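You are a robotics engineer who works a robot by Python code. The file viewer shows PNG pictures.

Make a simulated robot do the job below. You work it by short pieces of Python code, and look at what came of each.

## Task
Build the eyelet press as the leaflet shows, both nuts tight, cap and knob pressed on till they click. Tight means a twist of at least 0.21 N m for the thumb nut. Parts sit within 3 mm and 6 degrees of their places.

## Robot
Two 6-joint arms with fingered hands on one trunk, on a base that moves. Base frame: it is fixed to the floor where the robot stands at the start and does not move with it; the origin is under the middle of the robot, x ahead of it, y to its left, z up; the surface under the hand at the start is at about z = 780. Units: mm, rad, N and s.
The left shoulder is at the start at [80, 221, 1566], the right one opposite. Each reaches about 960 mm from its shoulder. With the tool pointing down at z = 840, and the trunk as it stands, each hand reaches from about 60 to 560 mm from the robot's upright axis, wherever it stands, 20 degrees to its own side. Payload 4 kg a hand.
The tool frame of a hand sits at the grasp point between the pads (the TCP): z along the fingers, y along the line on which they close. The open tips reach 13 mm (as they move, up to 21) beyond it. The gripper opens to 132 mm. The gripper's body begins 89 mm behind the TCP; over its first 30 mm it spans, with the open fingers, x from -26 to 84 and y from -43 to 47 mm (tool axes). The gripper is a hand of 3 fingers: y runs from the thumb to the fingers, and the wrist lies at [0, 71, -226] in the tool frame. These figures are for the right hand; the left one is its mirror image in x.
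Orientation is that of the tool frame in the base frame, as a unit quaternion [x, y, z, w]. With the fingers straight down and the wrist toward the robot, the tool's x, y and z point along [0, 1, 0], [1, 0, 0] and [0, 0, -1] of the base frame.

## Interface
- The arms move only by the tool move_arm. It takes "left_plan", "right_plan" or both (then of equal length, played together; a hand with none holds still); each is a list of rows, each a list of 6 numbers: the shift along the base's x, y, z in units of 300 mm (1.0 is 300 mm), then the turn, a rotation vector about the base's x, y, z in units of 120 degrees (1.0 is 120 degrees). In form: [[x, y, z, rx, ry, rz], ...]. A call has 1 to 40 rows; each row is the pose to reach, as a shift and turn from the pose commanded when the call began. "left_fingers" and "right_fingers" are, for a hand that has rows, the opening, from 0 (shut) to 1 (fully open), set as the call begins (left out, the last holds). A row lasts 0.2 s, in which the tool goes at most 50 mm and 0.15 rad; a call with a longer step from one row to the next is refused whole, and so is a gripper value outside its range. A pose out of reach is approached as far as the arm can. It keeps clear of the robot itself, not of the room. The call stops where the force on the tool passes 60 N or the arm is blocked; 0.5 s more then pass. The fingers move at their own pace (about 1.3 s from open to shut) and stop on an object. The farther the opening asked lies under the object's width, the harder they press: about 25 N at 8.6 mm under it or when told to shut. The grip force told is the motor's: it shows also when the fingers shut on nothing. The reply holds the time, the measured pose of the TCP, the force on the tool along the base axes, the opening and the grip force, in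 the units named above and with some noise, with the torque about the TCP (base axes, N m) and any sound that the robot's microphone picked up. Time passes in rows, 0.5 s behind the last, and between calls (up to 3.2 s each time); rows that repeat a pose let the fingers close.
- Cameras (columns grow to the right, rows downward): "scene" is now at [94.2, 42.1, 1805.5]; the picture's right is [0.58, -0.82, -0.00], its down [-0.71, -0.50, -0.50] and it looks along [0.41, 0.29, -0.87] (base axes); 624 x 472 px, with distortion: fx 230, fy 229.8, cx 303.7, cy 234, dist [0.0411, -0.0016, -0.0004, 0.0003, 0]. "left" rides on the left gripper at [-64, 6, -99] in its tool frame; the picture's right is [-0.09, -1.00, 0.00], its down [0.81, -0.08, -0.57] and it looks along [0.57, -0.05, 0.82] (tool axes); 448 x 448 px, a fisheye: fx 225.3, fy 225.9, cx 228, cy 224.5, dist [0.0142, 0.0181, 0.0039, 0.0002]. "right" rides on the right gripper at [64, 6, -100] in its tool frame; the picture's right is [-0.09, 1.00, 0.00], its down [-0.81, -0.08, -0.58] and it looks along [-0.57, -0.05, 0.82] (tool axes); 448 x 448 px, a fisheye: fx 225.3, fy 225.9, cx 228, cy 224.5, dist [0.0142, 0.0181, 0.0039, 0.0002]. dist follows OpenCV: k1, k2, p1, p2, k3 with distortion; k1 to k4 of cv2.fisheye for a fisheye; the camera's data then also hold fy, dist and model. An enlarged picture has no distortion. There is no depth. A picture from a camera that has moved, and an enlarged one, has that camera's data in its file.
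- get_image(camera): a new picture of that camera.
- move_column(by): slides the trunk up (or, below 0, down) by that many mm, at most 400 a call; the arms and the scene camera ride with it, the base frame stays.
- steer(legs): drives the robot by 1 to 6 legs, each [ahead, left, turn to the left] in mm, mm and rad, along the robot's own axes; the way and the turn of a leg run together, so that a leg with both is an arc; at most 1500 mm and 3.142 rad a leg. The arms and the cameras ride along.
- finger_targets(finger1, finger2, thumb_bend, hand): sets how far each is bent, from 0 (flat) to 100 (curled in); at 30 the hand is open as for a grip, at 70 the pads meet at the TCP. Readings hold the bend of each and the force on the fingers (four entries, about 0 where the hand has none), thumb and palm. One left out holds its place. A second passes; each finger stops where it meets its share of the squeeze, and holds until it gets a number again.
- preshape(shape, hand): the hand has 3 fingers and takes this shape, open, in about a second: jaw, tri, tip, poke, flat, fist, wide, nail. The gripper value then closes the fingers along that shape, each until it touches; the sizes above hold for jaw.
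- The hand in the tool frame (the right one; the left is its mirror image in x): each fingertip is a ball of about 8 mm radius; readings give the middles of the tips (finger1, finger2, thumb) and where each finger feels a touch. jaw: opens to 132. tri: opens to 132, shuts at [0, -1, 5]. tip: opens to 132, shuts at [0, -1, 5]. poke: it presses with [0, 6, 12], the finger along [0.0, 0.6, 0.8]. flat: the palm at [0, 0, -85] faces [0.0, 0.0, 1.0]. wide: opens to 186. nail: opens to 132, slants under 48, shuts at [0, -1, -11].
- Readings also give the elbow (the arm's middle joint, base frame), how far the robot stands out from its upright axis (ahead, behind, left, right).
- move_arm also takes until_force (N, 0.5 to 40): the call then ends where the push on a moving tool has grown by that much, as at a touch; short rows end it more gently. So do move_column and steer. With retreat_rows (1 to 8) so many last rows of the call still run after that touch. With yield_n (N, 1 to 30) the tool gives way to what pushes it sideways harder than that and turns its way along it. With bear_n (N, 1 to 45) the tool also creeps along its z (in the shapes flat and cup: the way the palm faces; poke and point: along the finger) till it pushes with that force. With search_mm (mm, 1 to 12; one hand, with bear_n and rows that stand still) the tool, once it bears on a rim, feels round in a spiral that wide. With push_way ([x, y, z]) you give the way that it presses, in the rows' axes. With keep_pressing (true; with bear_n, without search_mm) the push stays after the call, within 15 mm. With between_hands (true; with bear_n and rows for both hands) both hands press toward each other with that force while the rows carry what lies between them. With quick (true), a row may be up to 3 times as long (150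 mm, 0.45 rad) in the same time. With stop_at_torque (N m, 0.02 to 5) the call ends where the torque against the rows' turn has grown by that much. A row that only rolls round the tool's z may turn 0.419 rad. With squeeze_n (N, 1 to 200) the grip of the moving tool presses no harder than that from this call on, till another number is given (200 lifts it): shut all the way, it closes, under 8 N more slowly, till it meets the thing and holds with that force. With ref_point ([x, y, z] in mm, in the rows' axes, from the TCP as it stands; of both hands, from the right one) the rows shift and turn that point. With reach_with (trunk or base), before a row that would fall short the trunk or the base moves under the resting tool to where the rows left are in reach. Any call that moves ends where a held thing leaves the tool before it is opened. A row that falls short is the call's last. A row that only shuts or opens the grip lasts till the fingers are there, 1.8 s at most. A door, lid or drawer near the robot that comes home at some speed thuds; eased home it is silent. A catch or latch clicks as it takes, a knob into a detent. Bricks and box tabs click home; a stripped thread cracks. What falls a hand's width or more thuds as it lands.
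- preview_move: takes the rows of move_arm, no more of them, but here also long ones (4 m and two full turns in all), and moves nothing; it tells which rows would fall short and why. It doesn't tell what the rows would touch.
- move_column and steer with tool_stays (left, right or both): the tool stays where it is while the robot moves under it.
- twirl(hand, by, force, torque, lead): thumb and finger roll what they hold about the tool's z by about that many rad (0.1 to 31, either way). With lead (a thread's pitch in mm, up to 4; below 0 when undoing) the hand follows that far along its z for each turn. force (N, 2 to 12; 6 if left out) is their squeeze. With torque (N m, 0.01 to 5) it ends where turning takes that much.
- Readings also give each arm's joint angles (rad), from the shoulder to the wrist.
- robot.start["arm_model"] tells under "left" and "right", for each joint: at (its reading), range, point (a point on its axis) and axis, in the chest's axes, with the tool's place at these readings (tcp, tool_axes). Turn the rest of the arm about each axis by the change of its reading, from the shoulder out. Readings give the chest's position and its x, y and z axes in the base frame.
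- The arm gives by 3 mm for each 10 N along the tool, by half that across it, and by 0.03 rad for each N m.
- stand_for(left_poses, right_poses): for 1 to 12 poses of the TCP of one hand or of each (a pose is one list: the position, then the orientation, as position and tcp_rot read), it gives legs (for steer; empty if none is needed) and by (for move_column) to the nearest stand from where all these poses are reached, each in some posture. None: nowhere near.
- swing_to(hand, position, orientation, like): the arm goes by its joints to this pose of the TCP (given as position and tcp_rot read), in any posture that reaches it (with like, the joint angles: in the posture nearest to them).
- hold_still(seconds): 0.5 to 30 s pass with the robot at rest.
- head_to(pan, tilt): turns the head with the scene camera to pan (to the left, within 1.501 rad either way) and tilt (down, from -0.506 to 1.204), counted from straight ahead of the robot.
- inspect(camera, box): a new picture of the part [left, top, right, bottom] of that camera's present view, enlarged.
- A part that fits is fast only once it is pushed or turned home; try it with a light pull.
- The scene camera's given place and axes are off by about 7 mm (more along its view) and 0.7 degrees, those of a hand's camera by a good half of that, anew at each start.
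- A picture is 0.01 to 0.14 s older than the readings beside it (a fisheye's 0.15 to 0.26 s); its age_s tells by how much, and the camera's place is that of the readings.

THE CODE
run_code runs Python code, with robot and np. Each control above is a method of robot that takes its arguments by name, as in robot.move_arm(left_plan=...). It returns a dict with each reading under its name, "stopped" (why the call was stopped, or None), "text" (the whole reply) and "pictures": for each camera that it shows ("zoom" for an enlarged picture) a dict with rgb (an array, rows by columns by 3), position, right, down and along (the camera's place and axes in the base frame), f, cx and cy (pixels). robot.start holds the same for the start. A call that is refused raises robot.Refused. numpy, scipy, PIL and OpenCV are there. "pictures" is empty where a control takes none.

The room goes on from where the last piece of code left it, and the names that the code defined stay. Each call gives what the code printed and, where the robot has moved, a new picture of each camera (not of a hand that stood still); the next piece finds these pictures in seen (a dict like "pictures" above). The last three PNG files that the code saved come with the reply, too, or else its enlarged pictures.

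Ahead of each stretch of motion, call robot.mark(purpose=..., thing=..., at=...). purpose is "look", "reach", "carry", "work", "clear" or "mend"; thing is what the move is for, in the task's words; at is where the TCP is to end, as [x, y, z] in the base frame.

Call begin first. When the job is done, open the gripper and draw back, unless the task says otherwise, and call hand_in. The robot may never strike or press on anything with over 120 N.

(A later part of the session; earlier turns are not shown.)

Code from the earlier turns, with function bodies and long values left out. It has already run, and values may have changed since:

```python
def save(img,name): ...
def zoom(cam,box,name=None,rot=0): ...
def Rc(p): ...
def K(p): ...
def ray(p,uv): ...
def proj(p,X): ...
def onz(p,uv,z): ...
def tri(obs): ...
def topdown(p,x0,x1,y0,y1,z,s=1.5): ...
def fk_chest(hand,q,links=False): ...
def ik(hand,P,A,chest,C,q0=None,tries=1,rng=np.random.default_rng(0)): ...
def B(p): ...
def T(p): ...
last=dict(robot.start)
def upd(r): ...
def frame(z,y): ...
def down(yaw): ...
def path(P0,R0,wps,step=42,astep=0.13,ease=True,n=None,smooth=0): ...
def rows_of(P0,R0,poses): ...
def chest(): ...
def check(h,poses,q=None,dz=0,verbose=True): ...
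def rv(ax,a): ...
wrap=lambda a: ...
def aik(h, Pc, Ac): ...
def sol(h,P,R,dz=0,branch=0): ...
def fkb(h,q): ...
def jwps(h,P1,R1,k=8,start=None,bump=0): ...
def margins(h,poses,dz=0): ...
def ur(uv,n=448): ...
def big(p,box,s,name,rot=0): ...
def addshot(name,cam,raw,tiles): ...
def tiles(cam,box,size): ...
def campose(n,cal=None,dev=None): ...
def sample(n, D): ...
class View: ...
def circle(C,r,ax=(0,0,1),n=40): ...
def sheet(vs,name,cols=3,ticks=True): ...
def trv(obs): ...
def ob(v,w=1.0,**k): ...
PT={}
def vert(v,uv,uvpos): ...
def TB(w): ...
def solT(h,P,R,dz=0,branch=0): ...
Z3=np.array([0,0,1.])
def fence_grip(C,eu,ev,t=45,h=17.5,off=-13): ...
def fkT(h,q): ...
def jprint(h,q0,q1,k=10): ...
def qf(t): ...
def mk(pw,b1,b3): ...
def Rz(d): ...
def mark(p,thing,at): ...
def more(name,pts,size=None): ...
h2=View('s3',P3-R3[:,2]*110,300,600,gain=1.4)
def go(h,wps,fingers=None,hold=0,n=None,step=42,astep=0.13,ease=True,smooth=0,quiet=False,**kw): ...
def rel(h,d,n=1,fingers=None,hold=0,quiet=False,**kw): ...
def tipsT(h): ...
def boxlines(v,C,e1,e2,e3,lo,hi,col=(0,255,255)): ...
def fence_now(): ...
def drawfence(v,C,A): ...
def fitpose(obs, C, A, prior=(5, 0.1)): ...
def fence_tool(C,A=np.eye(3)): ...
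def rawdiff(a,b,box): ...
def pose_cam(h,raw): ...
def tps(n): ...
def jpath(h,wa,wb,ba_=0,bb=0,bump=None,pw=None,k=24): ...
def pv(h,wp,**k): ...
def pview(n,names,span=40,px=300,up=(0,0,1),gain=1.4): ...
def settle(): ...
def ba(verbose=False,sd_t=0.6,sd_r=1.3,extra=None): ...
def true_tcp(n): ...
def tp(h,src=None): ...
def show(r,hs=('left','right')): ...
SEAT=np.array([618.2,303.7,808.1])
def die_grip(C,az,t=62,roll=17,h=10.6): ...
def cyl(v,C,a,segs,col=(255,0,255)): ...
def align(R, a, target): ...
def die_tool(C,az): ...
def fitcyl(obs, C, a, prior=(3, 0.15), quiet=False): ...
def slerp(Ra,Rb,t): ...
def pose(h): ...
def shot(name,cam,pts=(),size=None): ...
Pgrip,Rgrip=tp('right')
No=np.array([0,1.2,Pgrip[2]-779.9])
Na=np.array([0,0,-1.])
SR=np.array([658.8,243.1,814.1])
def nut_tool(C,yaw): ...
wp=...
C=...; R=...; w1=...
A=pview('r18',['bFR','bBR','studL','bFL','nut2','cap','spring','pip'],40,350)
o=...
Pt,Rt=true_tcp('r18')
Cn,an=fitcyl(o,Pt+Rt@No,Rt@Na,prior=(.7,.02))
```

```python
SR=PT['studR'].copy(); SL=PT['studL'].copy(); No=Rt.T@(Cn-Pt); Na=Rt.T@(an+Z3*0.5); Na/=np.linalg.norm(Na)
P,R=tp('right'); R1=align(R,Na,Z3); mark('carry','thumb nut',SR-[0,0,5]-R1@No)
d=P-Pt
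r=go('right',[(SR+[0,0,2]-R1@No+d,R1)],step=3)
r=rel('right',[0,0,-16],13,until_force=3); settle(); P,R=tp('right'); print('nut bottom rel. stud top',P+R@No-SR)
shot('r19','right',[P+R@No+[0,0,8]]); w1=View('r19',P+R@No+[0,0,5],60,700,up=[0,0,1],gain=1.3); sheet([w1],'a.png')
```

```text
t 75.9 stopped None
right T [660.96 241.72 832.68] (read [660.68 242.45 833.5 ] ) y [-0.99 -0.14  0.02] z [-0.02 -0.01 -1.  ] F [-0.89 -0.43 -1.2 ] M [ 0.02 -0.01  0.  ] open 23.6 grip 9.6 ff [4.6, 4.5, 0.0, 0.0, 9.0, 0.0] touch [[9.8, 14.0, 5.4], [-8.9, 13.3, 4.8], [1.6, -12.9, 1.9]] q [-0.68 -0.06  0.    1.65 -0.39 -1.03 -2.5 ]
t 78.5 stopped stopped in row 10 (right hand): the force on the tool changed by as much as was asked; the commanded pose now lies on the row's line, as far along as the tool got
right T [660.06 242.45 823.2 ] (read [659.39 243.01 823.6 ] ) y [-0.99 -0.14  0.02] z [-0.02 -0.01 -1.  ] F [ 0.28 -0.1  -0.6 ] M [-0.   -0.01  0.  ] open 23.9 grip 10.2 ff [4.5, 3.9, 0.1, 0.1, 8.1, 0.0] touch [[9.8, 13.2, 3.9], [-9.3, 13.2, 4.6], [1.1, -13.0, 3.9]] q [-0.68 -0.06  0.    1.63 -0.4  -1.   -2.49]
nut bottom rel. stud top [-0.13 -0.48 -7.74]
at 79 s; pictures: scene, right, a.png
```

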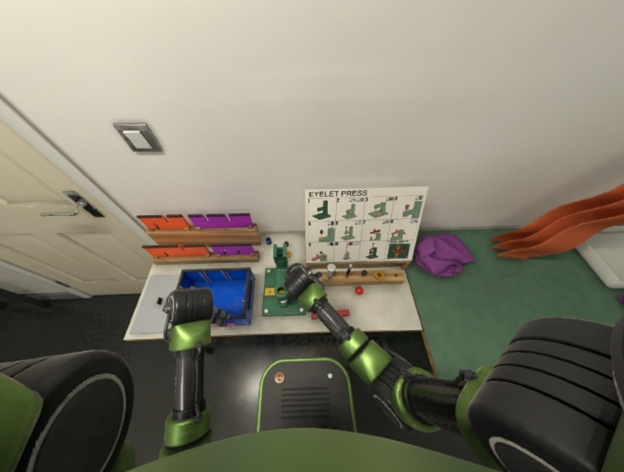

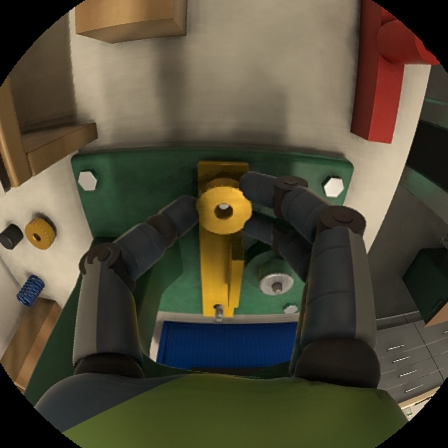

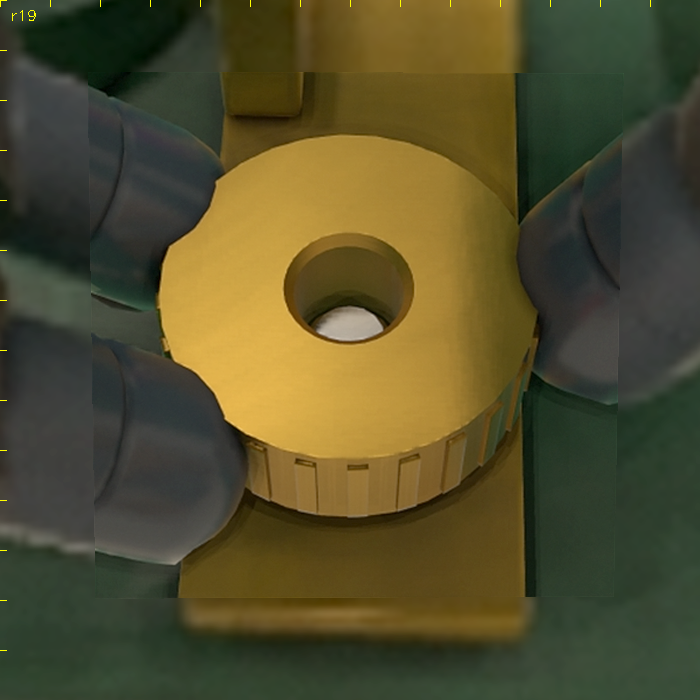

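```python
mark('work','thumb nut',tp('right')[0])
r=upd(robot.twirl(hand='right',by=0.35,force=6,torque=0.25,lead=1.25)); show(r,('right',)); print(r['text'])
```

```text
t 84.6 stopped None
right T [659.92 242.68 823.38] (read [659.64 242.82 823.4 ] ) y [-0.98  0.2   0.03] z [-0.03 -0.01 -1.  ] F [ 0.53 -0.29  1.1 ] M [-0.01  0.05  0.02] open 31.5 grip 0.1 ff [0.0, 0.1, 0.1, 0.0, 0.0, 0.0] touch None q [-0.72 -0.01  0.    1.58 -0.58 -1.2  -2.1 ]
  | fingers rolled: 0.349
  | strokes: 1
t: 84.6
left_position: [336.7, 682.0, 980.0]
left_tcp_rot: [0.998, -0.036, 0.045, -0.018]
left_force: [-0.4, 0.4, -0.9]
left_mean force: [0.1, 0.14, -0.04]
left_moment: [0.0, -0.03, -0.02]
left_opening: 131.9
left_finger_force: 0.1
left_shape: jaw
left_bend: [30.0, 30.0, 30.0]
left_finger forces: [0.1, 0.1, 0.0, 0.0, 0.1, 0.0]
left_fingertips: [[-12.4, 74.1, 4.8], [12.2, 75.2, 4.8], [-0.1, -74.7, 3.6]]
left_joint angles: [0.082, -0.525, 0.0, 2.44, -0.597, -1.461, -2.11]
left_elbow: [3.5, 465.9, 1121.9]
right_position: [540.9, 448.9, 823.4]
right_tcp_rot: [0.753, -0.658, -0.004, 0.014]
right_force: [0.6, -0.1, 1.1]
right_mean force: [0.26, -0.16, 0.51]
right_moment: [-0.03, 0.04, 0.02]
right_opening: 31.5
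right_finger_force: 0.1
right_shape: tip
right_bend: [60.0, 60.0, 60.0]
right_finger forces: [0.0, 0.1, 0.1, 0.0, 0.0, 0.0]
right_fingertips: [[11.5, 23.6, 4.6], [-11.9, 24.5, 5.7], [0.0, -24.6, 3.3]]
right_joint angles: [-0.723, -0.01, 0.0, 1.576, -0.576, -1.196, -2.101]
right_elbow: [312.0, 144.2, 1088.8]
trunk travel left (down, up): [-719.0, 121.0]
robot x, y, heading: [144.5, 292.4, 0.341]
stands out: [494.0, 290.0, 383.0, 321.0]
chest position: [146.8, 295.4, 1465.5]
chest axes: [[0.9416, 0.3368, -0.0009], [-0.3368, 0.9416, -0.0005], [0.0007, 0.0008, 1.0]]
head pan, tilt: [-0.049, 0.998]
fingers rolled: 0.349
strokes: 1
at 85 s; pictures: scene, right
```

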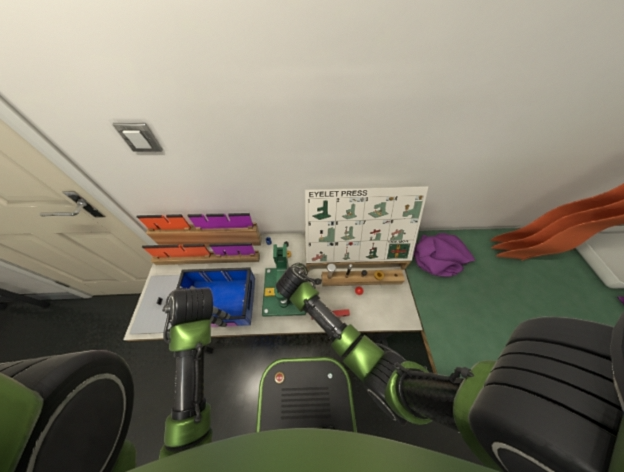

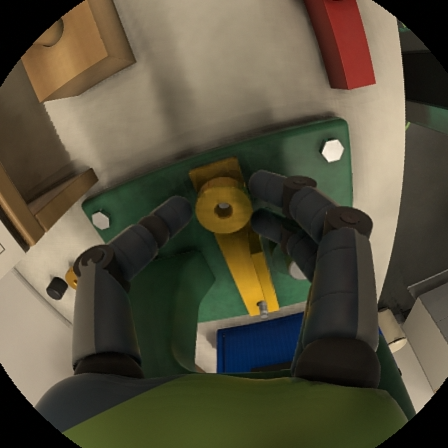

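```python
P3,R3=tps('r3')
def intool(v,uv,x,P=P3,R=R3):
    o,d=v.ray(uv); o=R.T@(o-P); d=R.T@d; return o+d*(x-o[0])/d[0]
for nm,uv,x in[('thumb knuckle',(141,293),-10),('thumb j2',(123,355),-5),('thumb base',(228,275),-5),('f2 knuckle',(228,453),-22),('f2 j2',(165,471),-21),('f2 base',(293,375),-17),('palm fingerside',(345,380),0),('palm thumbside',(262,215),0),('box a',(262,290),-44),('box b',(312,255),-44),('collar',(365,300),-15),('collar',(395,210),0)]:
    print(nm,intool(h2,uv,x))
def handpts(h,op=31):
    # spheres (centre in the tool frame, radius) that fill the fingers and the palm
    d=(op-25)/2; S=[]
    def seg(a,b,ra,rb,n=7):
        for t in np.linspace(0,1,n): S.append(np.r_[np.array(a)*(1-t)+np.array(b)*t,ra*(1-t)+rb*t])
    for x in(12,-12):
        seg((x,20+d,5),(x,32+d*.9,-6),8.5,10); seg((x,32+d*.9,-6),(x,47+d*.6,-35),10,11); seg((x,47+d*.6,-35),(x,33,-84),11,10.5)
    seg((0,-21-d,4),(0,-33-d*.9,-11),9,10); seg((0,-33-d*.9,-11),(0,-55-d*.6,-38),10,11.5); seg((0,-55-d*.6,-38),(0,-33,-82),11.5,11)
    seg((0,-18,-107),(0,20,-110),27,27); seg((0,5,-135),(0,26,-172),30,32); seg((0,26,-172),(0,71,-226),32,45)
    sg=1 if h=='right' else -1; seg((sg*30,6,-105),(sg*66,6,-102),8,19)
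    return np.array(S)
def sbox(p,lo,hi):
    q=np.maximum(np.array(lo)-p,p-np.array(hi)); return np.linalg.norm(np.maximum(q,0),axis=1)+np.minimum(q.max(1),0)
def scyl(p,c,r,z0,z1):
    q=np.c_[np.hypot(p[:,0]-c[0],p[:,1]-c[1])-r,np.maximum(z0-p[:,2],p[:,2]-z1)]; return np.linalg.norm(np.maximum(q,0),axis=1)+np.minimum(q.max(1),0)
VC=302.7
WORLD={'boss':lambda p:scyl(p,(618.5,VC),24.3,887,928.3),'arm':lambda p:sbox(p,(620,VC-20,889),(705,VC+20,928)),'column':lambda p:sbox(p,(697,VC-20,795),(760,VC+20,965)),
 'fork':lambda p:sbox(p,(704.5,VC-22,964),(754,VC+22,1016)),'rib':lambda p:sbox(p,(644,VC-26,800),(652,VC+26,825)),'die':lambda p:scyl(p,(618.3,VC),13,795,830),
 'bluebox':lambda p:sbox(p,(540,415,780),(740,720,892)),'ram':lambda p:scyl(p,(710,117.5),16.5,820,911),'rod':lambda p:scyl(p,(709.6,47.3),7,820,924),
 'racks':lambda p:sbox(p,(775,405,780),(950,760,900))}
def clear(h,P,R,op=31,skip=(),S=None):
    S=handpts(h,op) if S is None else S; p=P+S[:,:3]@R.T; o={k:(f(p)-S[:,3]).min() for k,f in WORLD.items() if k not in skip}; k=min(o,key=o.get); return round(float(o[k]),1),k
def nutpose(h,S_,yaw,tilt,zc):
    sg=1 if h=='right' else -1
    R=down(yaw)@rv([0,1,0],-sg*np.radians(tilt)); return np.array([S_[0],S_[1],zc])-R@np.array([0,1.3,4.6]),R
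for tilt in(0,8):
    for zc in(818,811.5):
        print(tilt,zc,[(y,*clear('right',*nutpose('right',SR,y,tilt,zc))) for y in(135,145,155,165,200,210,220)])
print([(y,round(solT('right',*nutpose('right',SR,y,t,815))[0],2)) for t in(0,8) for y in(195,200,205,210,215)],nutpose('right',SR,180,8,815)[1][:,2])
```

```text
thumb knuckle [-10.   -50.28 -42.93]
thumb j2 [ -5.   -30.79 -15.83]
thumb base [ -5.   -31.91 -85.94]
f2 knuckle [-22.    48.2  -43.63]
f2 j2 [-21.    36.83 -10.18]
f2 base [-17.    33.77 -91.05]
palm fingerside [   0.     46.62 -107.68]
palm thumbside [   0.    -48.73 -116.24]
box a [ -44.     -2.03 -107.4 ]
box b [ -44.     -1.41 -137.28]
collar [ -15.     23.56 -141.02]
collar [   0.     -9.23 -174.83]
0 818 [(135, -5.7, 'rib'), (145, -2.1, 'boss'), (155, 0.2, 'boss'), (165, 4.6, 'boss'), (200, 6.8, 'arm'), (210, -0.2, 'column'), (220, -8.5, 'column')]
0 811.5 [(135, -7.7, 'rib'), (145, -2.1, 'rib'), (155, 1.4, 'boss'), (165, 5.3, 'boss'), (200, 6.8, 'arm'), (210, -0.2, 'column'), (220, -8.5, 'column')]
8 818 [(135, -4.0, 'rib'), (145, -0.3, 'rib'), (155, 4.5, 'rib'), (165, 9.0, 'rib'), (200, 14.6, 'column'), (210, 5.0, 'column'), (220, -3.9, 'column')]
8 811.5 [(135, -6.3, 'rib'), (145, -0.7, 'rib'), (155, 4.5, 'rib'), (165, 9.0, 'rib'), (200, 14.6, 'column'), (210, 5.0, 'column'), (220, -3.9, 'column')]
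[(195, np.float64(0.37)), (200, np.float64(0.24)), (205, np.float64(0.11)), (210, np.float64(-0.03)), (215, np.float64(-0.11)), (195, np.float64(0.27)), (200, np.float64(0.13)), (205, np.float64(-0.02)), (210, np.float64(-0.12)), (215, np.float64(0.01))] [ 0.    0.14 -0.99]
at 85 s; pictures: none, as the robot has not moved
```

```python
def nut_height(name,h,S_,z0):
    settle(); shot(name,h,[[S_[0],S_[1],z0]]); v=View(name,[S_[0],S_[1],z0],50,600,up=[0,0,1],gain=1.2); return v
def stroke(h,S_,y0,y1,zc,sq=8,tq=0.15,dz=-0.6,tilt=0):
    P,R=tp(h); ya=np.degrees(np.arctan2(R[1,1],R[0,1]))%360
    k=max(1,int(np.ceil(abs(y0-ya)/8.2)))
    if abs(y0-ya)>1.5:
        ps=[(P,R)]+[nutpose(h,S_,y,tilt,zc) for y in np.linspace(ya,y0,k+1)[1:]]
        r=upd(robot.move_arm(**{h+'_plan':rows_of(*pose(h),[TB(w) for w in ps]),h+'_fingers':0.245}))
        if r['stopped']: show(r,(h,)); return r
    k=int(np.ceil(abs(y1-y0)/8.2)); P,R=tp(h)
    ps=[(P,R)]+[nutpose(h,S_,y,tilt,zc+dz*t) for y,t in zip(np.linspace(y0,y1,k+1)[1:],np.linspace(.5,1,k))]
    r=upd(robot.move_arm(**{h+'_plan':rows_of(*pose(h),[TB(w) for w in ps]),h+'_fingers':0.0},squeeze_n=sq,stop_at_torque=tq))
    P,R=tp(h); print('t',r['t'],'yaw %.0f'%(np.degrees(np.arctan2(R[1,1],R[0,1]))%360),P,'F',T(r[h+'_force']),'M',T(r[h+'_moment']),r[h+'_opening'],r[h+'_finger forces'],r['stopped'],[l for l in r['text'].split('\n') if 'sound' in l or 'hear' in l])
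    return r
va0=nut_height('r20','right',SR,823)
mark('work','thumb nut',nutpose('right',SR,161,0,818.5)[0])
for i in range(4):
    r=stroke('right',SR,202,161,818.6)
    if r['stopped']: break
va1=nut_height('r21','right',SR,823); sheet([va0,va1],'a.png')
```

```text
t 89.3 yaw 161 [660.49 241.92 821.86] F [ 0.89 -1.38  0.9 ] M [0.03 0.01 0.02] 22.7 [3.7, 3.6, 0.1, 0.1, 8.2, 0.0] None []
t 94.2 yaw 161 [660.22 242.55 822.6 ] F [1.49 1.81 2.3 ] M [0.01 0.04 0.08] 23.0 [3.0, 3.4, 0.1, 0.0, 6.3, 0.0] None []
t 98.8 yaw 161 [658.13 242.21 822.15] F [-2.6  -0.14 -0.2 ] M [0.02 0.03 0.03] 22.6 [4.3, 4.3, 0.0, 0.0, 5.7, 0.0] None []
t 104.2 yaw 161 [660.51 241.61 822.47] F [2.76 0.3  0.9 ] M [-0.01  0.01  0.  ] 22.3 [3.1, 3.3, 0.1, 0.1, 8.5, 0.1] None []
at 105 s; pictures: scene, right, a.png
```

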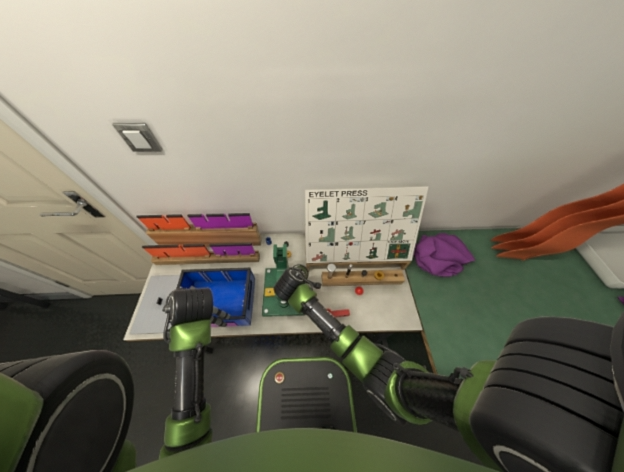

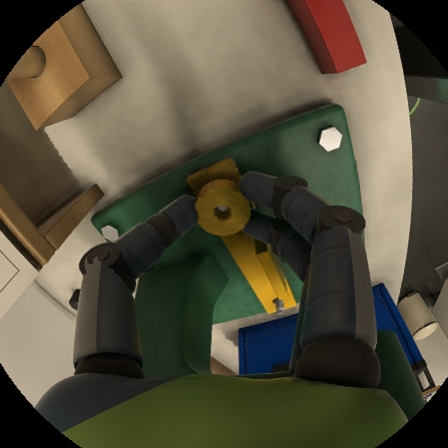

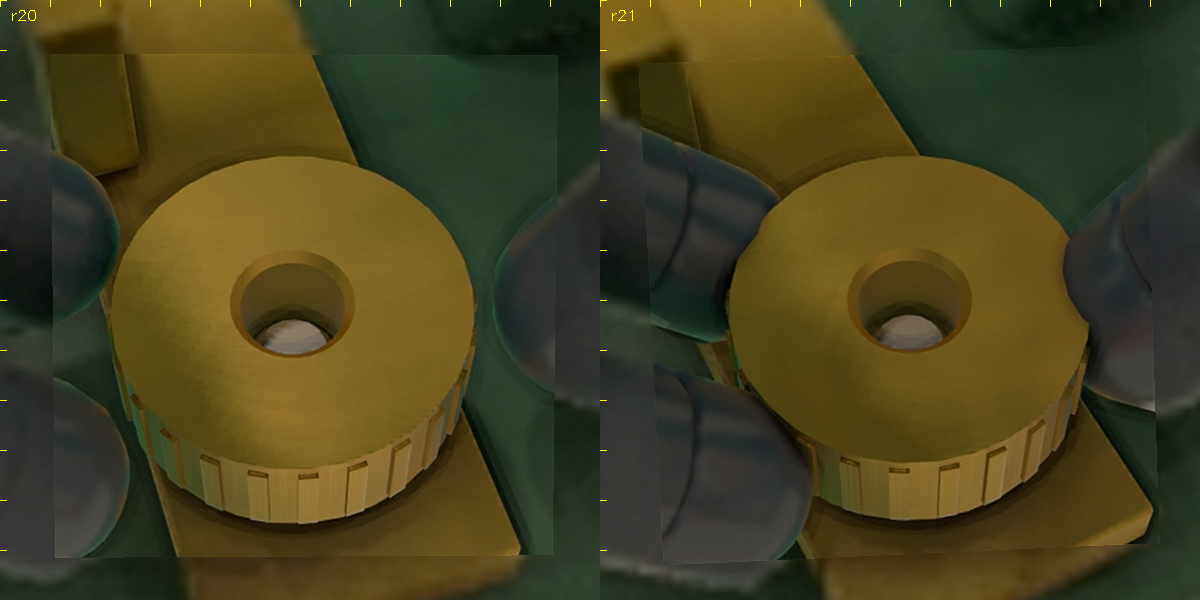

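```python
def gait(h,S_,yaw,zc,cycles,pre=2.6,dz=-0.75,rho=22.7,yT=-24.7,yF=24.2):
    # nut centre in the tool frame along one cycle; the side toward the frame is kept short
    th=lambda a:(rho*np.sin(np.radians(a)),yT+rho*np.cos(np.radians(a))-pre)
    fi=lambda x,b:(x+rho*np.sin(np.radians(b)),yF-rho*np.cos(np.radians(b))+pre)
    cyc=[th(18),th(17),th(-2),th(-22),th(-42),(-22,0),fi(-12,-35),fi(-12,-14),fi(-12,8),fi(-12,30),fi(12,-14)]
    if h=='left': cyc=[(-x,y) for x,y in cyc[::-1]]; cyc=cyc[6:]+cyc[:6]
    R=down(yaw); out=[]; n=len(cyc)*cycles
    for i in range(n):
        x,y=cyc[i%len(cyc)]; out.append((np.array([S_[0],S_[1],zc+dz*i/len(cyc)])-R@np.array([x,y,4.6]),R))
    out.append(nutpose(h,S_,yaw,0,zc+dz*cycles)); return out
G=gait('right',SR,184,818.2,3); print([clear('right',*g,skip=())[0] for g in G[:12]],[clear('right',*g)[1] for g in G[:12]])
P,R=tp('right'); pre_=[(P,R)]+[nutpose('right',SR,y,0,818.2) for y in(169,177,184)]
mark('work','thumb nut',G[-1][0])
r=upd(robot.move_arm(right_plan=rows_of(*pose('right'),[TB(w) for w in pre_+G]),right_fingers=0.245)); show(r,('right',))
va2=nut_height('r22','right',SR,821); sheet([va1,va2],'a.png')
```

```text
[5.6, 6.0, 13.3, 21.1, 27.3, 29.3, 21.5, 28.8, 20.7, 12.3, 5.3, 5.6] ['arm', 'arm', 'arm', 'arm', 'boss', 'ram', 'ram', 'ram', 'arm', 'arm', 'arm', 'arm']
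t 113.4 stopped None
right T [657.31 241.23 821.13] (read [657.62 241.62 821.3 ] ) y [-1.   -0.07 -0.  ] z [ 0.  0. -1.] F [0.64 0.62 0.7 ] M [-0.   -0.01 -0.02] open 33.1 grip 0.0 ff [0.0, 0.0, 0.0, 0.0, 0.0, 0.1] touch None q [-0.69 -0.07  0.    1.63 -0.46 -1.01 -2.38]
at 114 s; pictures: scene, right, a.png
```

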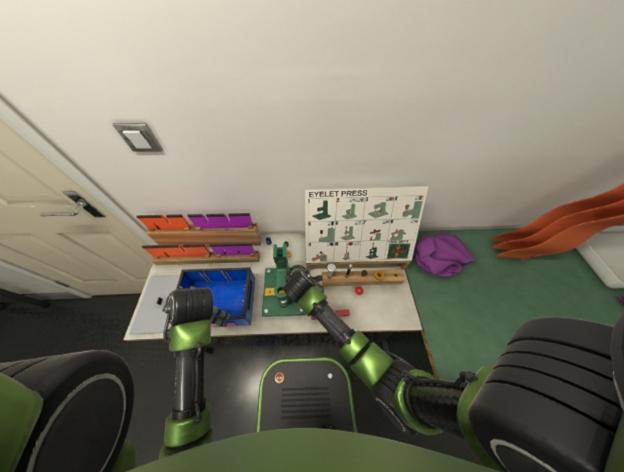

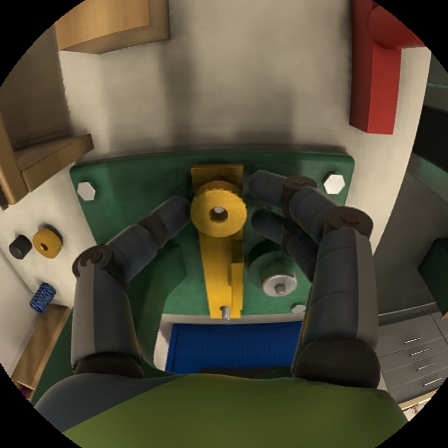

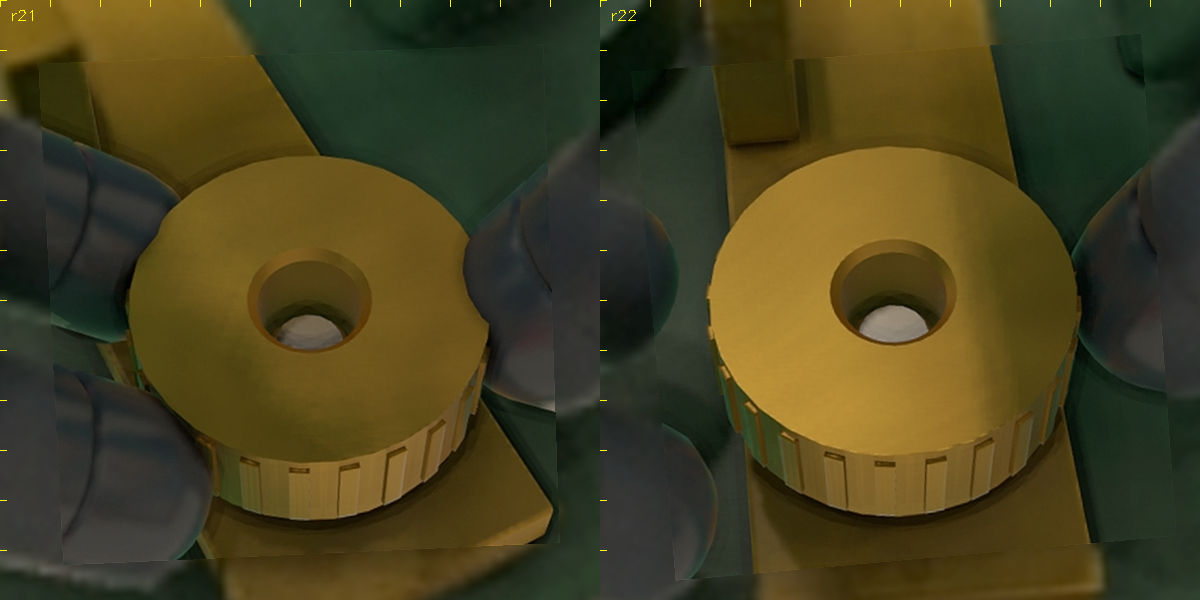

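```python
def depth_view(name,S_,z0): return View(name,[S_[0],S_[1],z0],20,600,up=[0,0,1],gain=1.3)
D=[depth_view(n,SR,z) for n,z in(('r19',823),('r20',823),('r21',823),('r22',821))]
sheet(D,'a.png',2)
A=pview('r18',['studL'],40,350)[0]; X=A.on((170,183),PT['studL'][2]); print(vert(A,(177,287),X),X)
```

```text
[658.96 361.22 800.03] [658.15 361.22 814.95]
at 114 s; pictures: a.png
```

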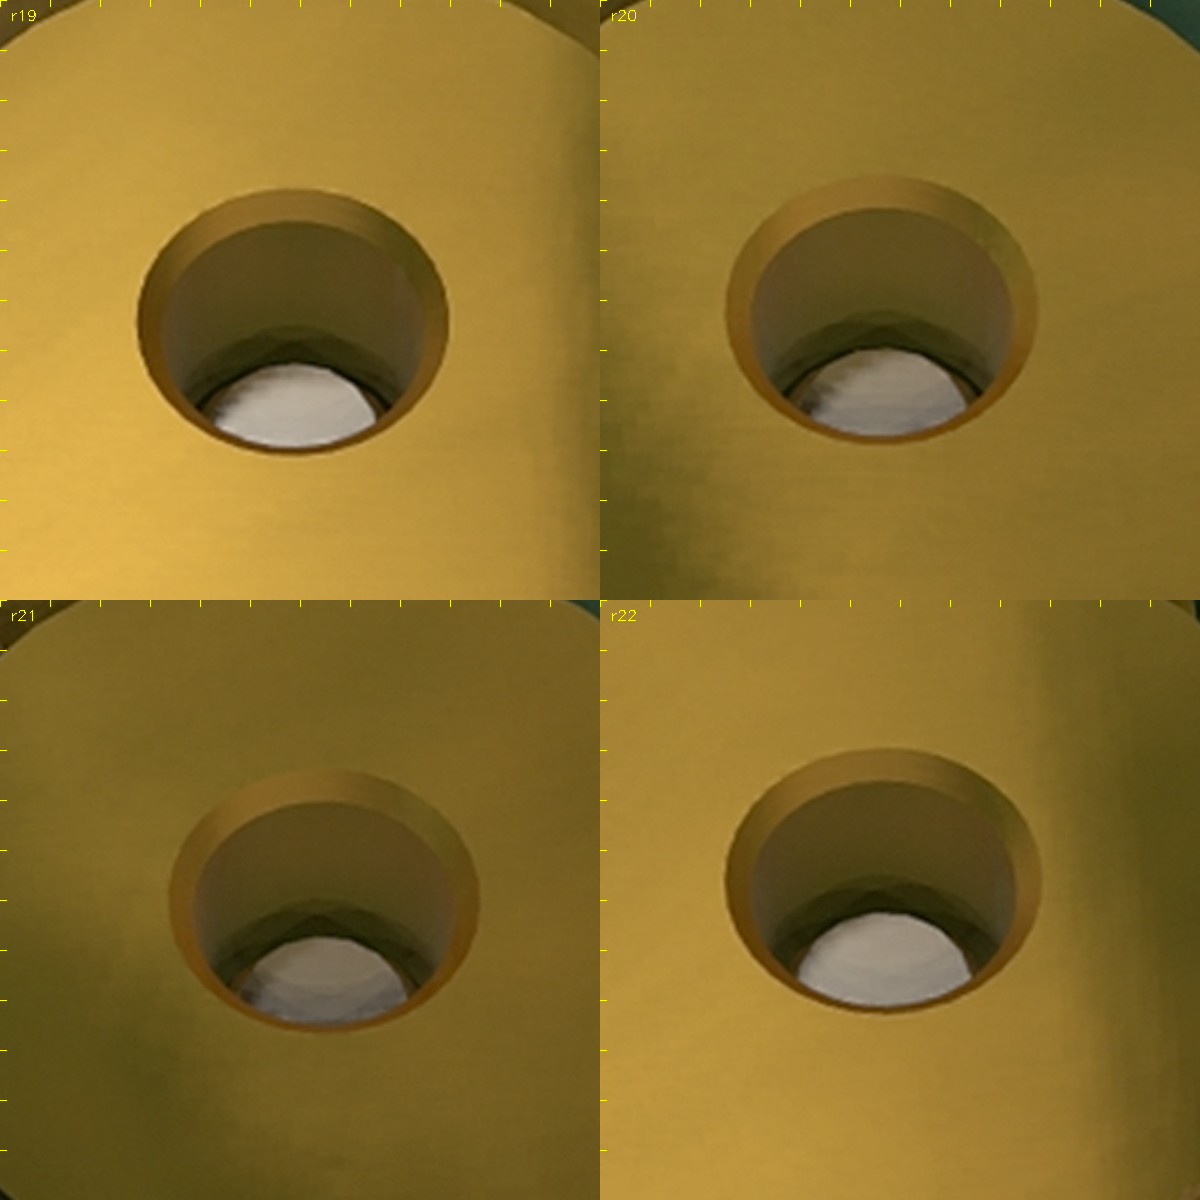

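```python
def nut_rel(v,uv,z): return v.on(uv,z)
Xn=va2.on((293.5,292),822.3); print(Xn,SR,tp('right')[0],last['right_fingertips'])
S_=np.r_[(Xn[:2]+SR[:2])/2,0]
G=gait('right',S_,184,817.8,3,pre=3.2,dz=-0.5,yT=-25,yF=24.5)
mark('work','thumb nut',G[-1][0])
r=upd(robot.move_arm(right_plan=rows_of(*pose('right'),[TB(w) for w in G+G[-1:]]))); show(r,('right',)); print(G[-1][0])
va3=nut_height('r23','right',SR,821); sheet([va3,depth_view('r23',SR,821)],'a.png')
```

```text
[658.24 242.26 822.3 ] [658.74 242.3  815.  ] [657.07 241.61 821.56] [[12.0, 23.9, 5.4], [-11.9, 24.1, 4.9], [0.3, -24.6, 4.2]]
t 121.3 stopped None
right T [661.39 243.84 821.17] (read [662.63 243.78 821.5 ] ) y [-1.   -0.07 -0.  ] z [ 0. -0. -1.] F [-0.93 -0.84 -0.7 ] M [-0.02 -0.03  0.01] open 32.6 grip 0.0 ff [0.0, 0.0, 0.0, 0.1, 0.0, 0.0] touch None q [-0.69 -0.06  0.    1.62 -0.46 -1.01 -2.38]
[659.79 242.38 820.9 ]
at 122 s; pictures: scene, right, a.png
```

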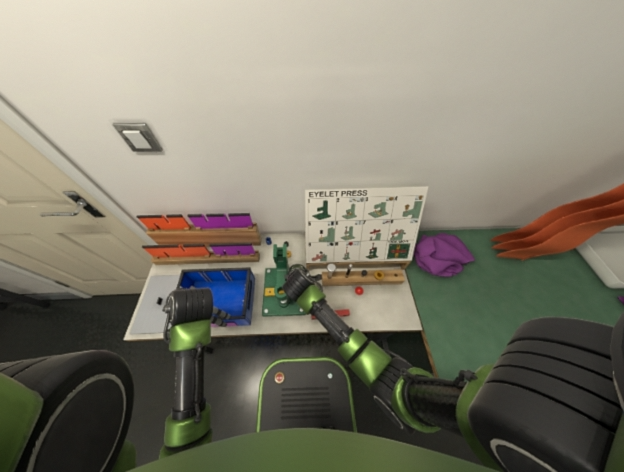

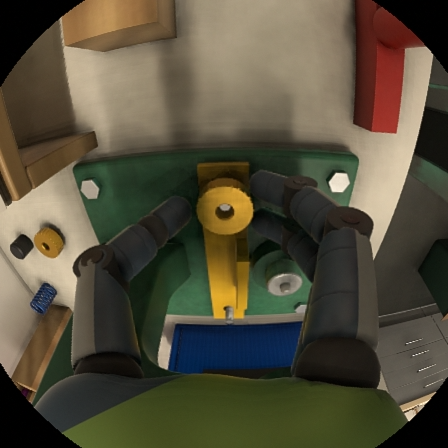

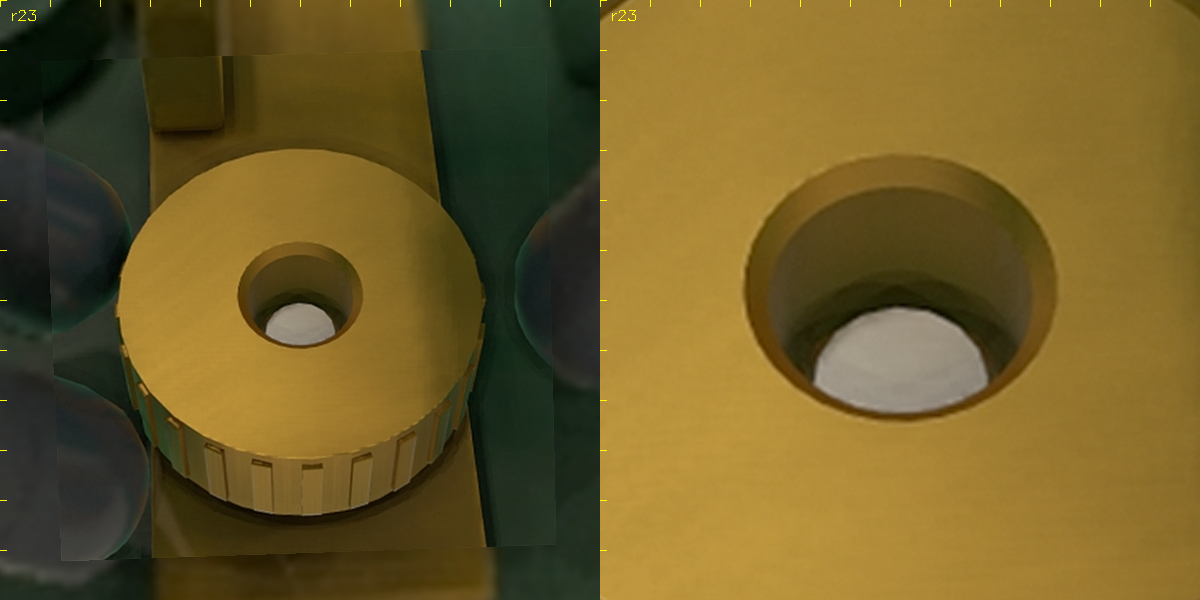

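```python
def spin(h,S_,yaw,zc,pre=5,dz=-0.5,off=(0,0,0),**k):
    G=gait(h,S_,yaw,zc,3,pre=pre,dz=dz,yT=-25,yF=24.5); P,R=pose(h)
    r=upd(robot.move_arm(**{h+'_plan':rows_of(P+B(off),R,[TB(w) for w in G])},**k)); show(r,(h,)); print(G[-1][0]); return r
mark('work','thumb nut',G[-1][0])
r=spin('right',S_,184,816.6,off=(-0.8,-0.6,0))
va4=nut_height('r24','right',SR,820); sheet([va4,depth_view('r24',SR,820)],'a.png')
```

```text
t 129.1 stopped None
right T [660.14 243.06 820.36] (read [660.83 244.09 821.5 ] ) y [-1.   -0.07  0.  ] z [-0.  0. -1.] F [-0.92  0.11  0.4 ] M [ 0.01 -0.01 -0.01] open 32.3 grip 0.0 ff [0.0, 0.1, 0.0, 0.1, 0.1, 0.1] touch None q [-0.69 -0.06  0.    1.62 -0.45 -1.   -2.38]
[659.79 242.38 819.7 ]
at 130 s; pictures: scene, a.png
```

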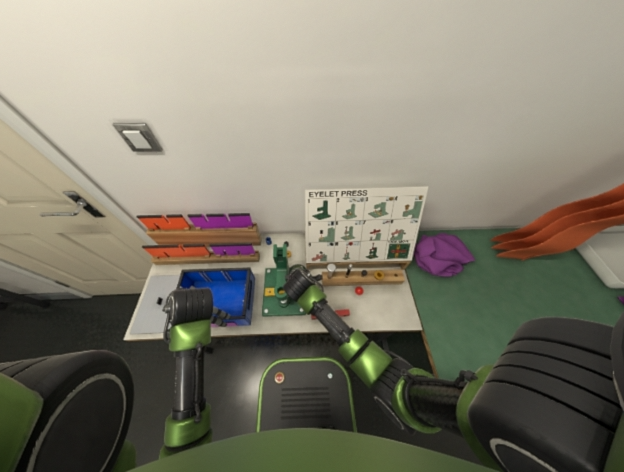

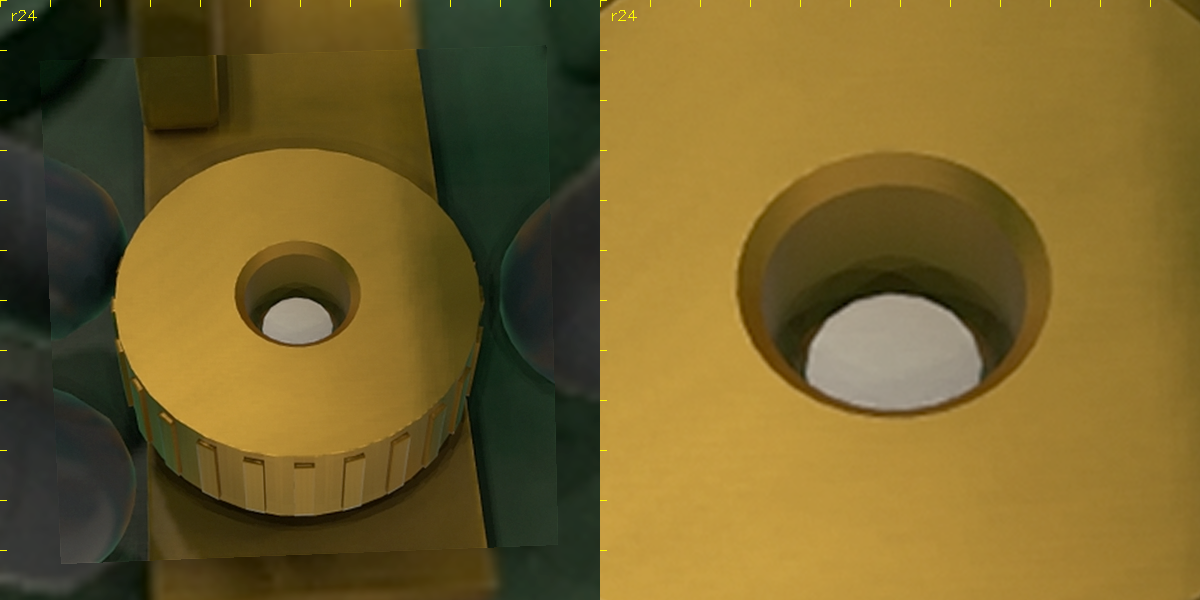

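```python
def gait(h,S_,yaw,zc,cycles,pre=4,dz=-0.35,rho=22.7,yT=-25,yF=24.5):
    th=lambda a:(rho*np.sin(np.radians(a)),yT+rho*np.cos(np.radians(a))-pre)
    fi=lambda x,b:(x+rho*np.sin(np.radians(b)),yF-rho*np.cos(np.radians(b))+pre)
    cyc=[(9,0),th(23),th(5),th(-14),th(-34),th(-54),(-27,-2),fi(-12,-46),fi(-12,-27),fi(-12,-7),fi(-12,13),fi(-12,32),fi(12,-10)]
    if h=='left': cyc=[(-x,y) for x,y in cyc[::-1]]; cyc=cyc[-1:]+cyc[:-1]
    R=down(yaw); out=[]; n=len(cyc)*cycles
    for i in range(n):
        x,y=cyc[i%len(cyc)]; out.append((np.array([S_[0],S_[1],zc+dz*i/len(cyc)])-R@np.array([x,y,4.6]),R))
    out.append(nutpose(h,S_,yaw,0,zc+dz*cycles)); return out
print([clear('right',*g) for g in gait('right',S_,184,815,1)])
def spin(h,S_,yaw,zc,off=(0,0,0),**k):
    G=gait(h,S_,yaw,zc,3); P,R=pose(h); mark('work','thumb nut',G[-1][0])
    r=upd(robot.move_arm(**{h+'_plan':rows_of(P+B(off),R,[TB(w) for w in G])},**k)); print(r['t'],r['stopped'],tp(h)[0],G[-1][0],[l for l in r['text'].split('\n') if 'sound' in l]); return r
r=spin('right',S_,184,815.8,off=(-0.6,-0.6,-0.4))
va5=nut_height('r25','right',SR,819); 
r=spin('right',S_,184,814.8,off=(-0.6,-0.6,-0.4))
va6=nut_height('r26','right',SR,818); sheet([va5,depth_view('r25',SR,819),va6,depth_view('r26',SR,818)],'a.png',2)
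```

```text
[(3.2, 'arm'), (3.4, 'boss'), (10.5, 'boss'), (17.8, 'boss'), (24.7, 'boss'), (30.1, 'boss'), (27.3, 'ram'), (15.4, 'ram'), (22.5, 'ram'), (26.5, 'arm'), (18.6, 'arm'), (11.5, 'arm'), (3.7, 'arm'), (12.1, 'arm')]
138.1 None [660.51 243.19 820.75] [659.79 242.38 819.35] []
147.1 None [661.25 242.94 817.24] [659.79 242.38 818.35] []
at 148 s; pictures: scene, a.png
```

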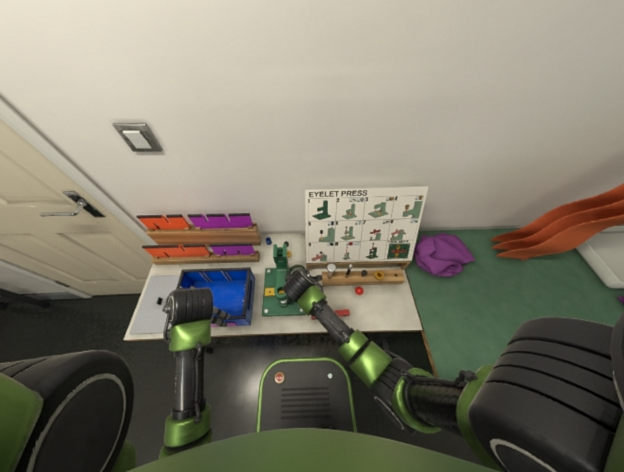

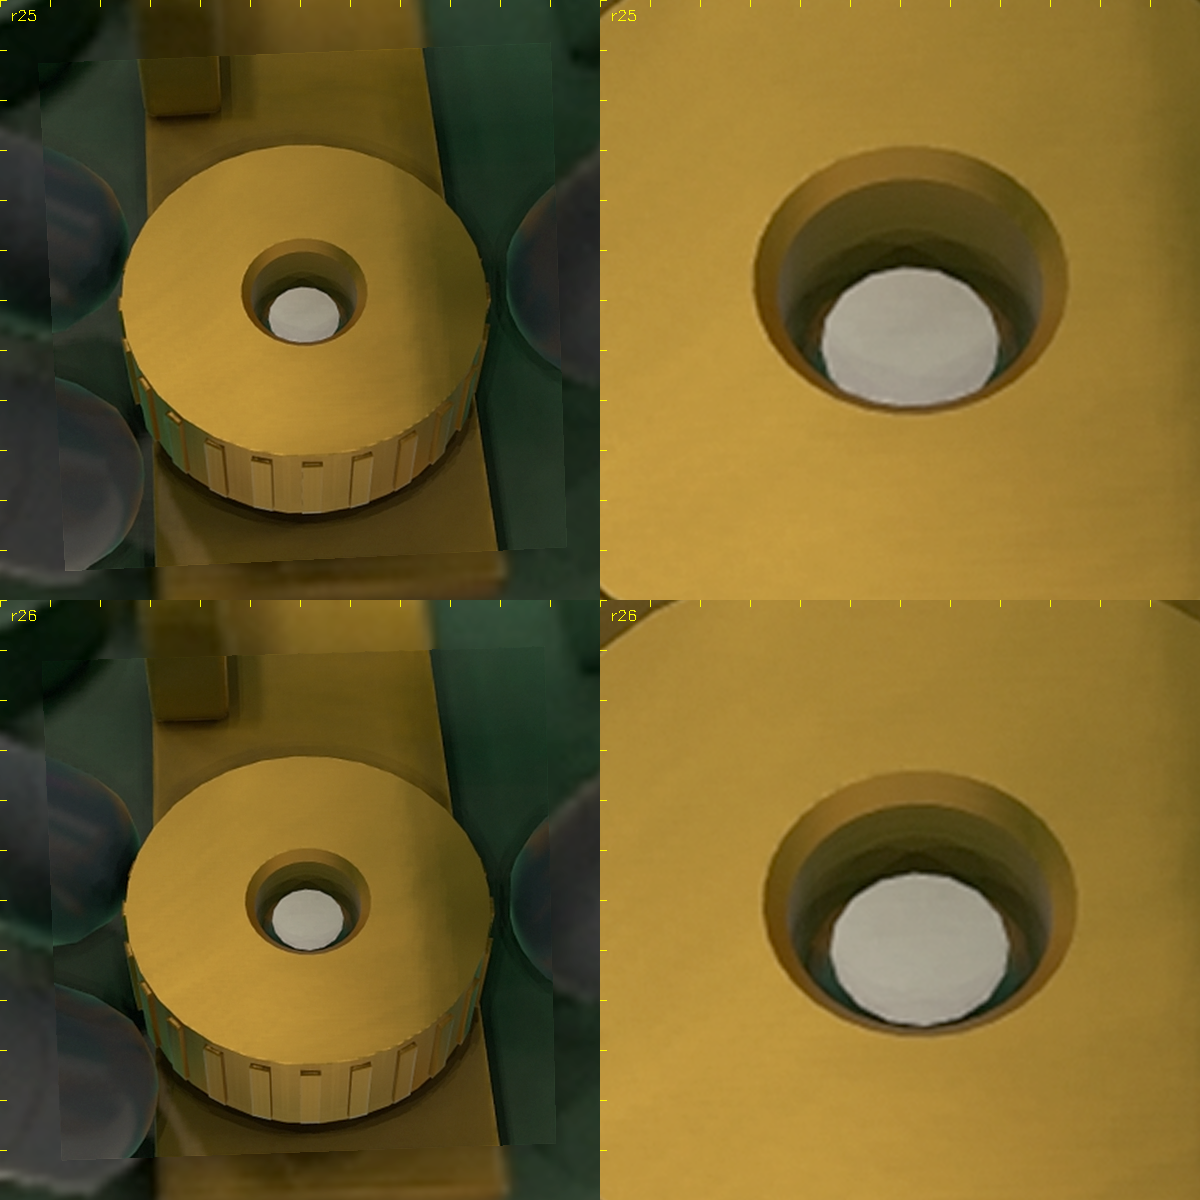

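```python
r=spin('right',S_,184,813.9,off=(-0.9,-0.6,0.3))
va5=nut_height('r27','right',SR,817); 
r=spin('right',S_,184,813.4,off=(-0.6,-0.6,0))
va6=nut_height('r28','right',SR,816); sheet([va5,depth_view('r27',SR,817),va6,depth_view('r28',SR,816)],'a.png',2)
```

```text
156.2 None [660.82 243.3  817.09] [659.79 242.38 817.45] []
165.3 None [659.82 243.35 817.49] [659.79 242.38 816.95] []
at 166 s; pictures: scene, a.png
```

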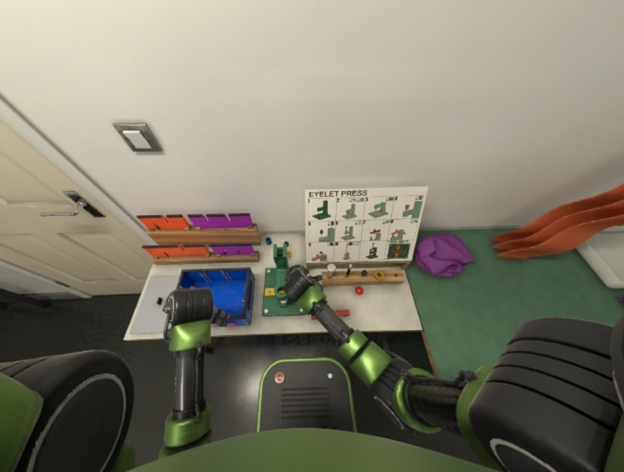

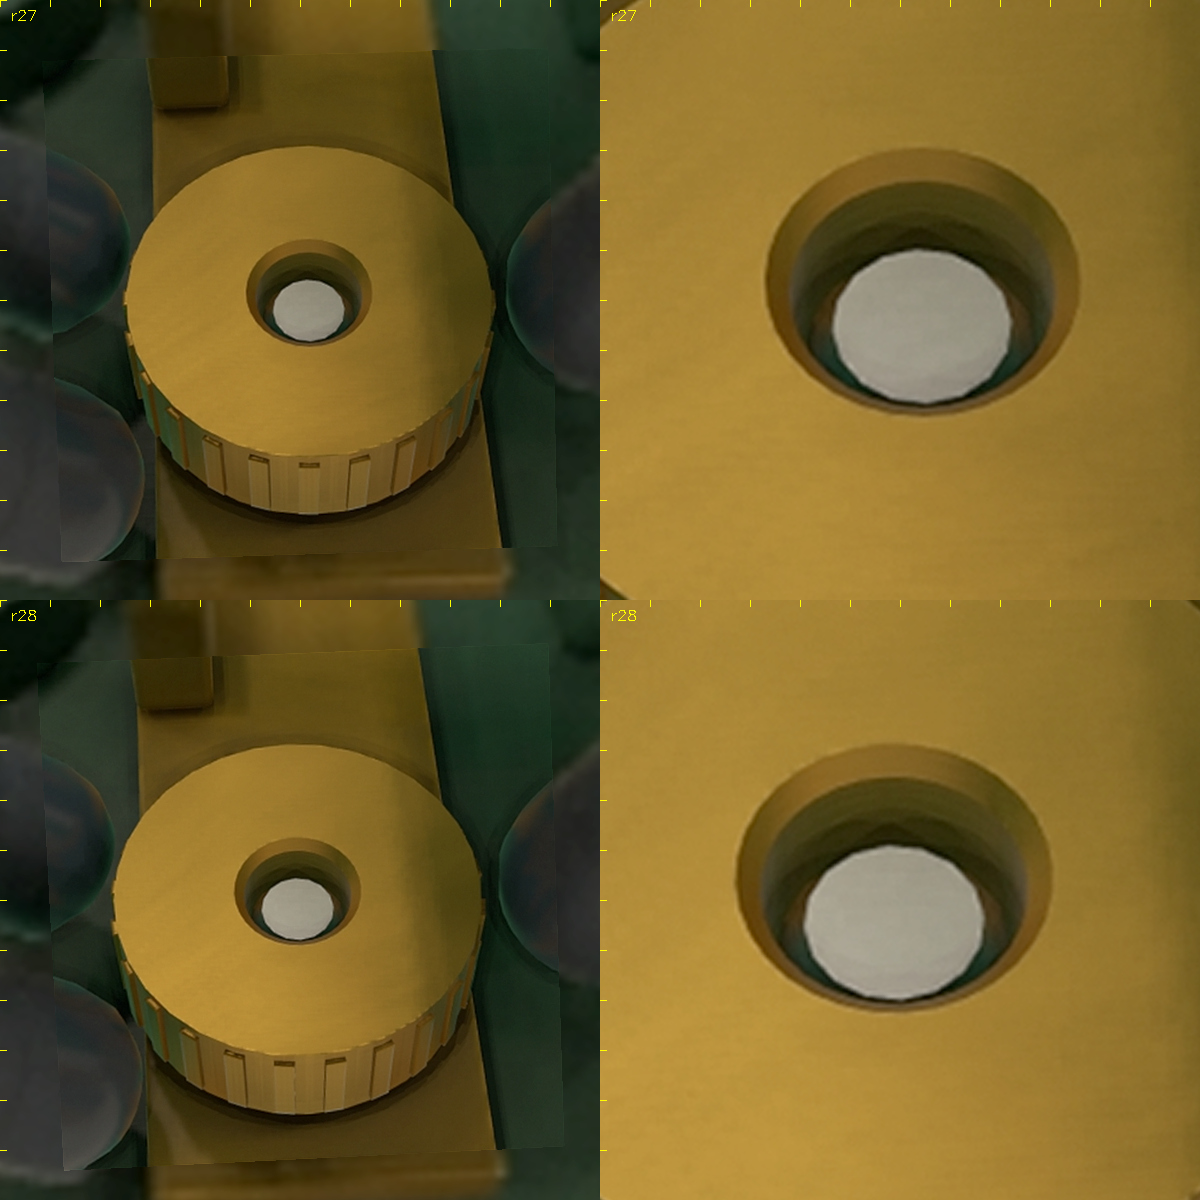

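```python
def yaw_of(h): R=tp(h)[1]; return np.degrees(np.arctan2(R[1,1],R[0,1]))%360
def turn(h,S_,deg,n,hold=0,**k):
    P,R=tp(h); c=np.array([S_[0],S_[1],0.]); ps=[]
    for a in np.linspace(0,-deg,n+1)[1:]: Q=Rz(a); ps.append((c+Q@(P-c),Q@R))
    ps+=[ps[-1]]*hold
    r=upd(robot.move_arm(**{h+'_plan':rows_of(*pose(h),[TB(w) for w in ps])},**k)); rep(h,S_,r); return r
def rep(h,S_,r):
    P,R=tp(h); F=T(r.get(h+'_mean force') or r[h+'_force']); M=T(r[h+'_moment']); a=(np.r_[S_[:2],P[2]-5]-P)/1000
    print('t',r['t'],'yaw %.1f'%yaw_of(h),P,'F',F,'M',M,'Mz about stud %.3f'%(M-np.cross(a,F))[2],r[h+'_opening'],r[h+'_finger forces'],r['stopped'],[l for l in r['text'].split('\n') if 'sound' in l])
mark('work','thumb nut',nutpose('right',S_,165,0,813.3)[0])
r=go('right',[nutpose('right',S_,198,0,813.3)],quiet=True); rep('right',S_,r)
r=rel('right',[0,0,0],1,fingers=0,hold=2,squeeze_n=25,quiet=True); rep('right',S_,r)
r=turn('right',S_,34,20,stop_at_torque=0.24)
for i in range(2): rep('right',S_,settle())
```

```text
t 167.0 yaw 197.9 [659.8  243.37 817.99] F [0.08 0.82 0.4 ] M [-0.01 -0.01 -0.02] Mz about stud -0.019 32.8 [0.0, 0.0, 0.1, 0.1, 0.1, 0.0] None []
t 168.5 yaw 197.8 [660.5  241.74 816.74] F [ 0.5  -0.37  0.23] M [-0.01  0.07 -0.02] Mz about stud -0.020 22.6 [10.0, 11.7, 0.0, 0.1, 22.7, 0.0] None []
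t 174.5 yaw 164.2 [659.29 241.49 817.17] F [-2.43 -1.47  0.1 ] M [0.05 0.07 0.19] Mz about stud 0.187 22.0 [12.9, 13.4, 0.0, 0.0, 21.3, 0.0] None []
t 175.0 yaw 164.0 [659.32 241.51 817.15] F [-1.65 -1.52 -0.31] M [-0.01  0.04  0.19] Mz about stud 0.187 22.0 [12.9, 13.4, 0.1, 0.0, 21.2, 0.0] None []
t 175.5 yaw 164.0 [659.32 241.51 817.15] F [-2.07 -1.46  0.19] M [0.01 0.04 0.22] Mz about stud 0.217 22.0 [13.0, 13.3, 0.0, 0.0, 21.2, 0.0] None []
at 176 s; pictures: scene, right
```

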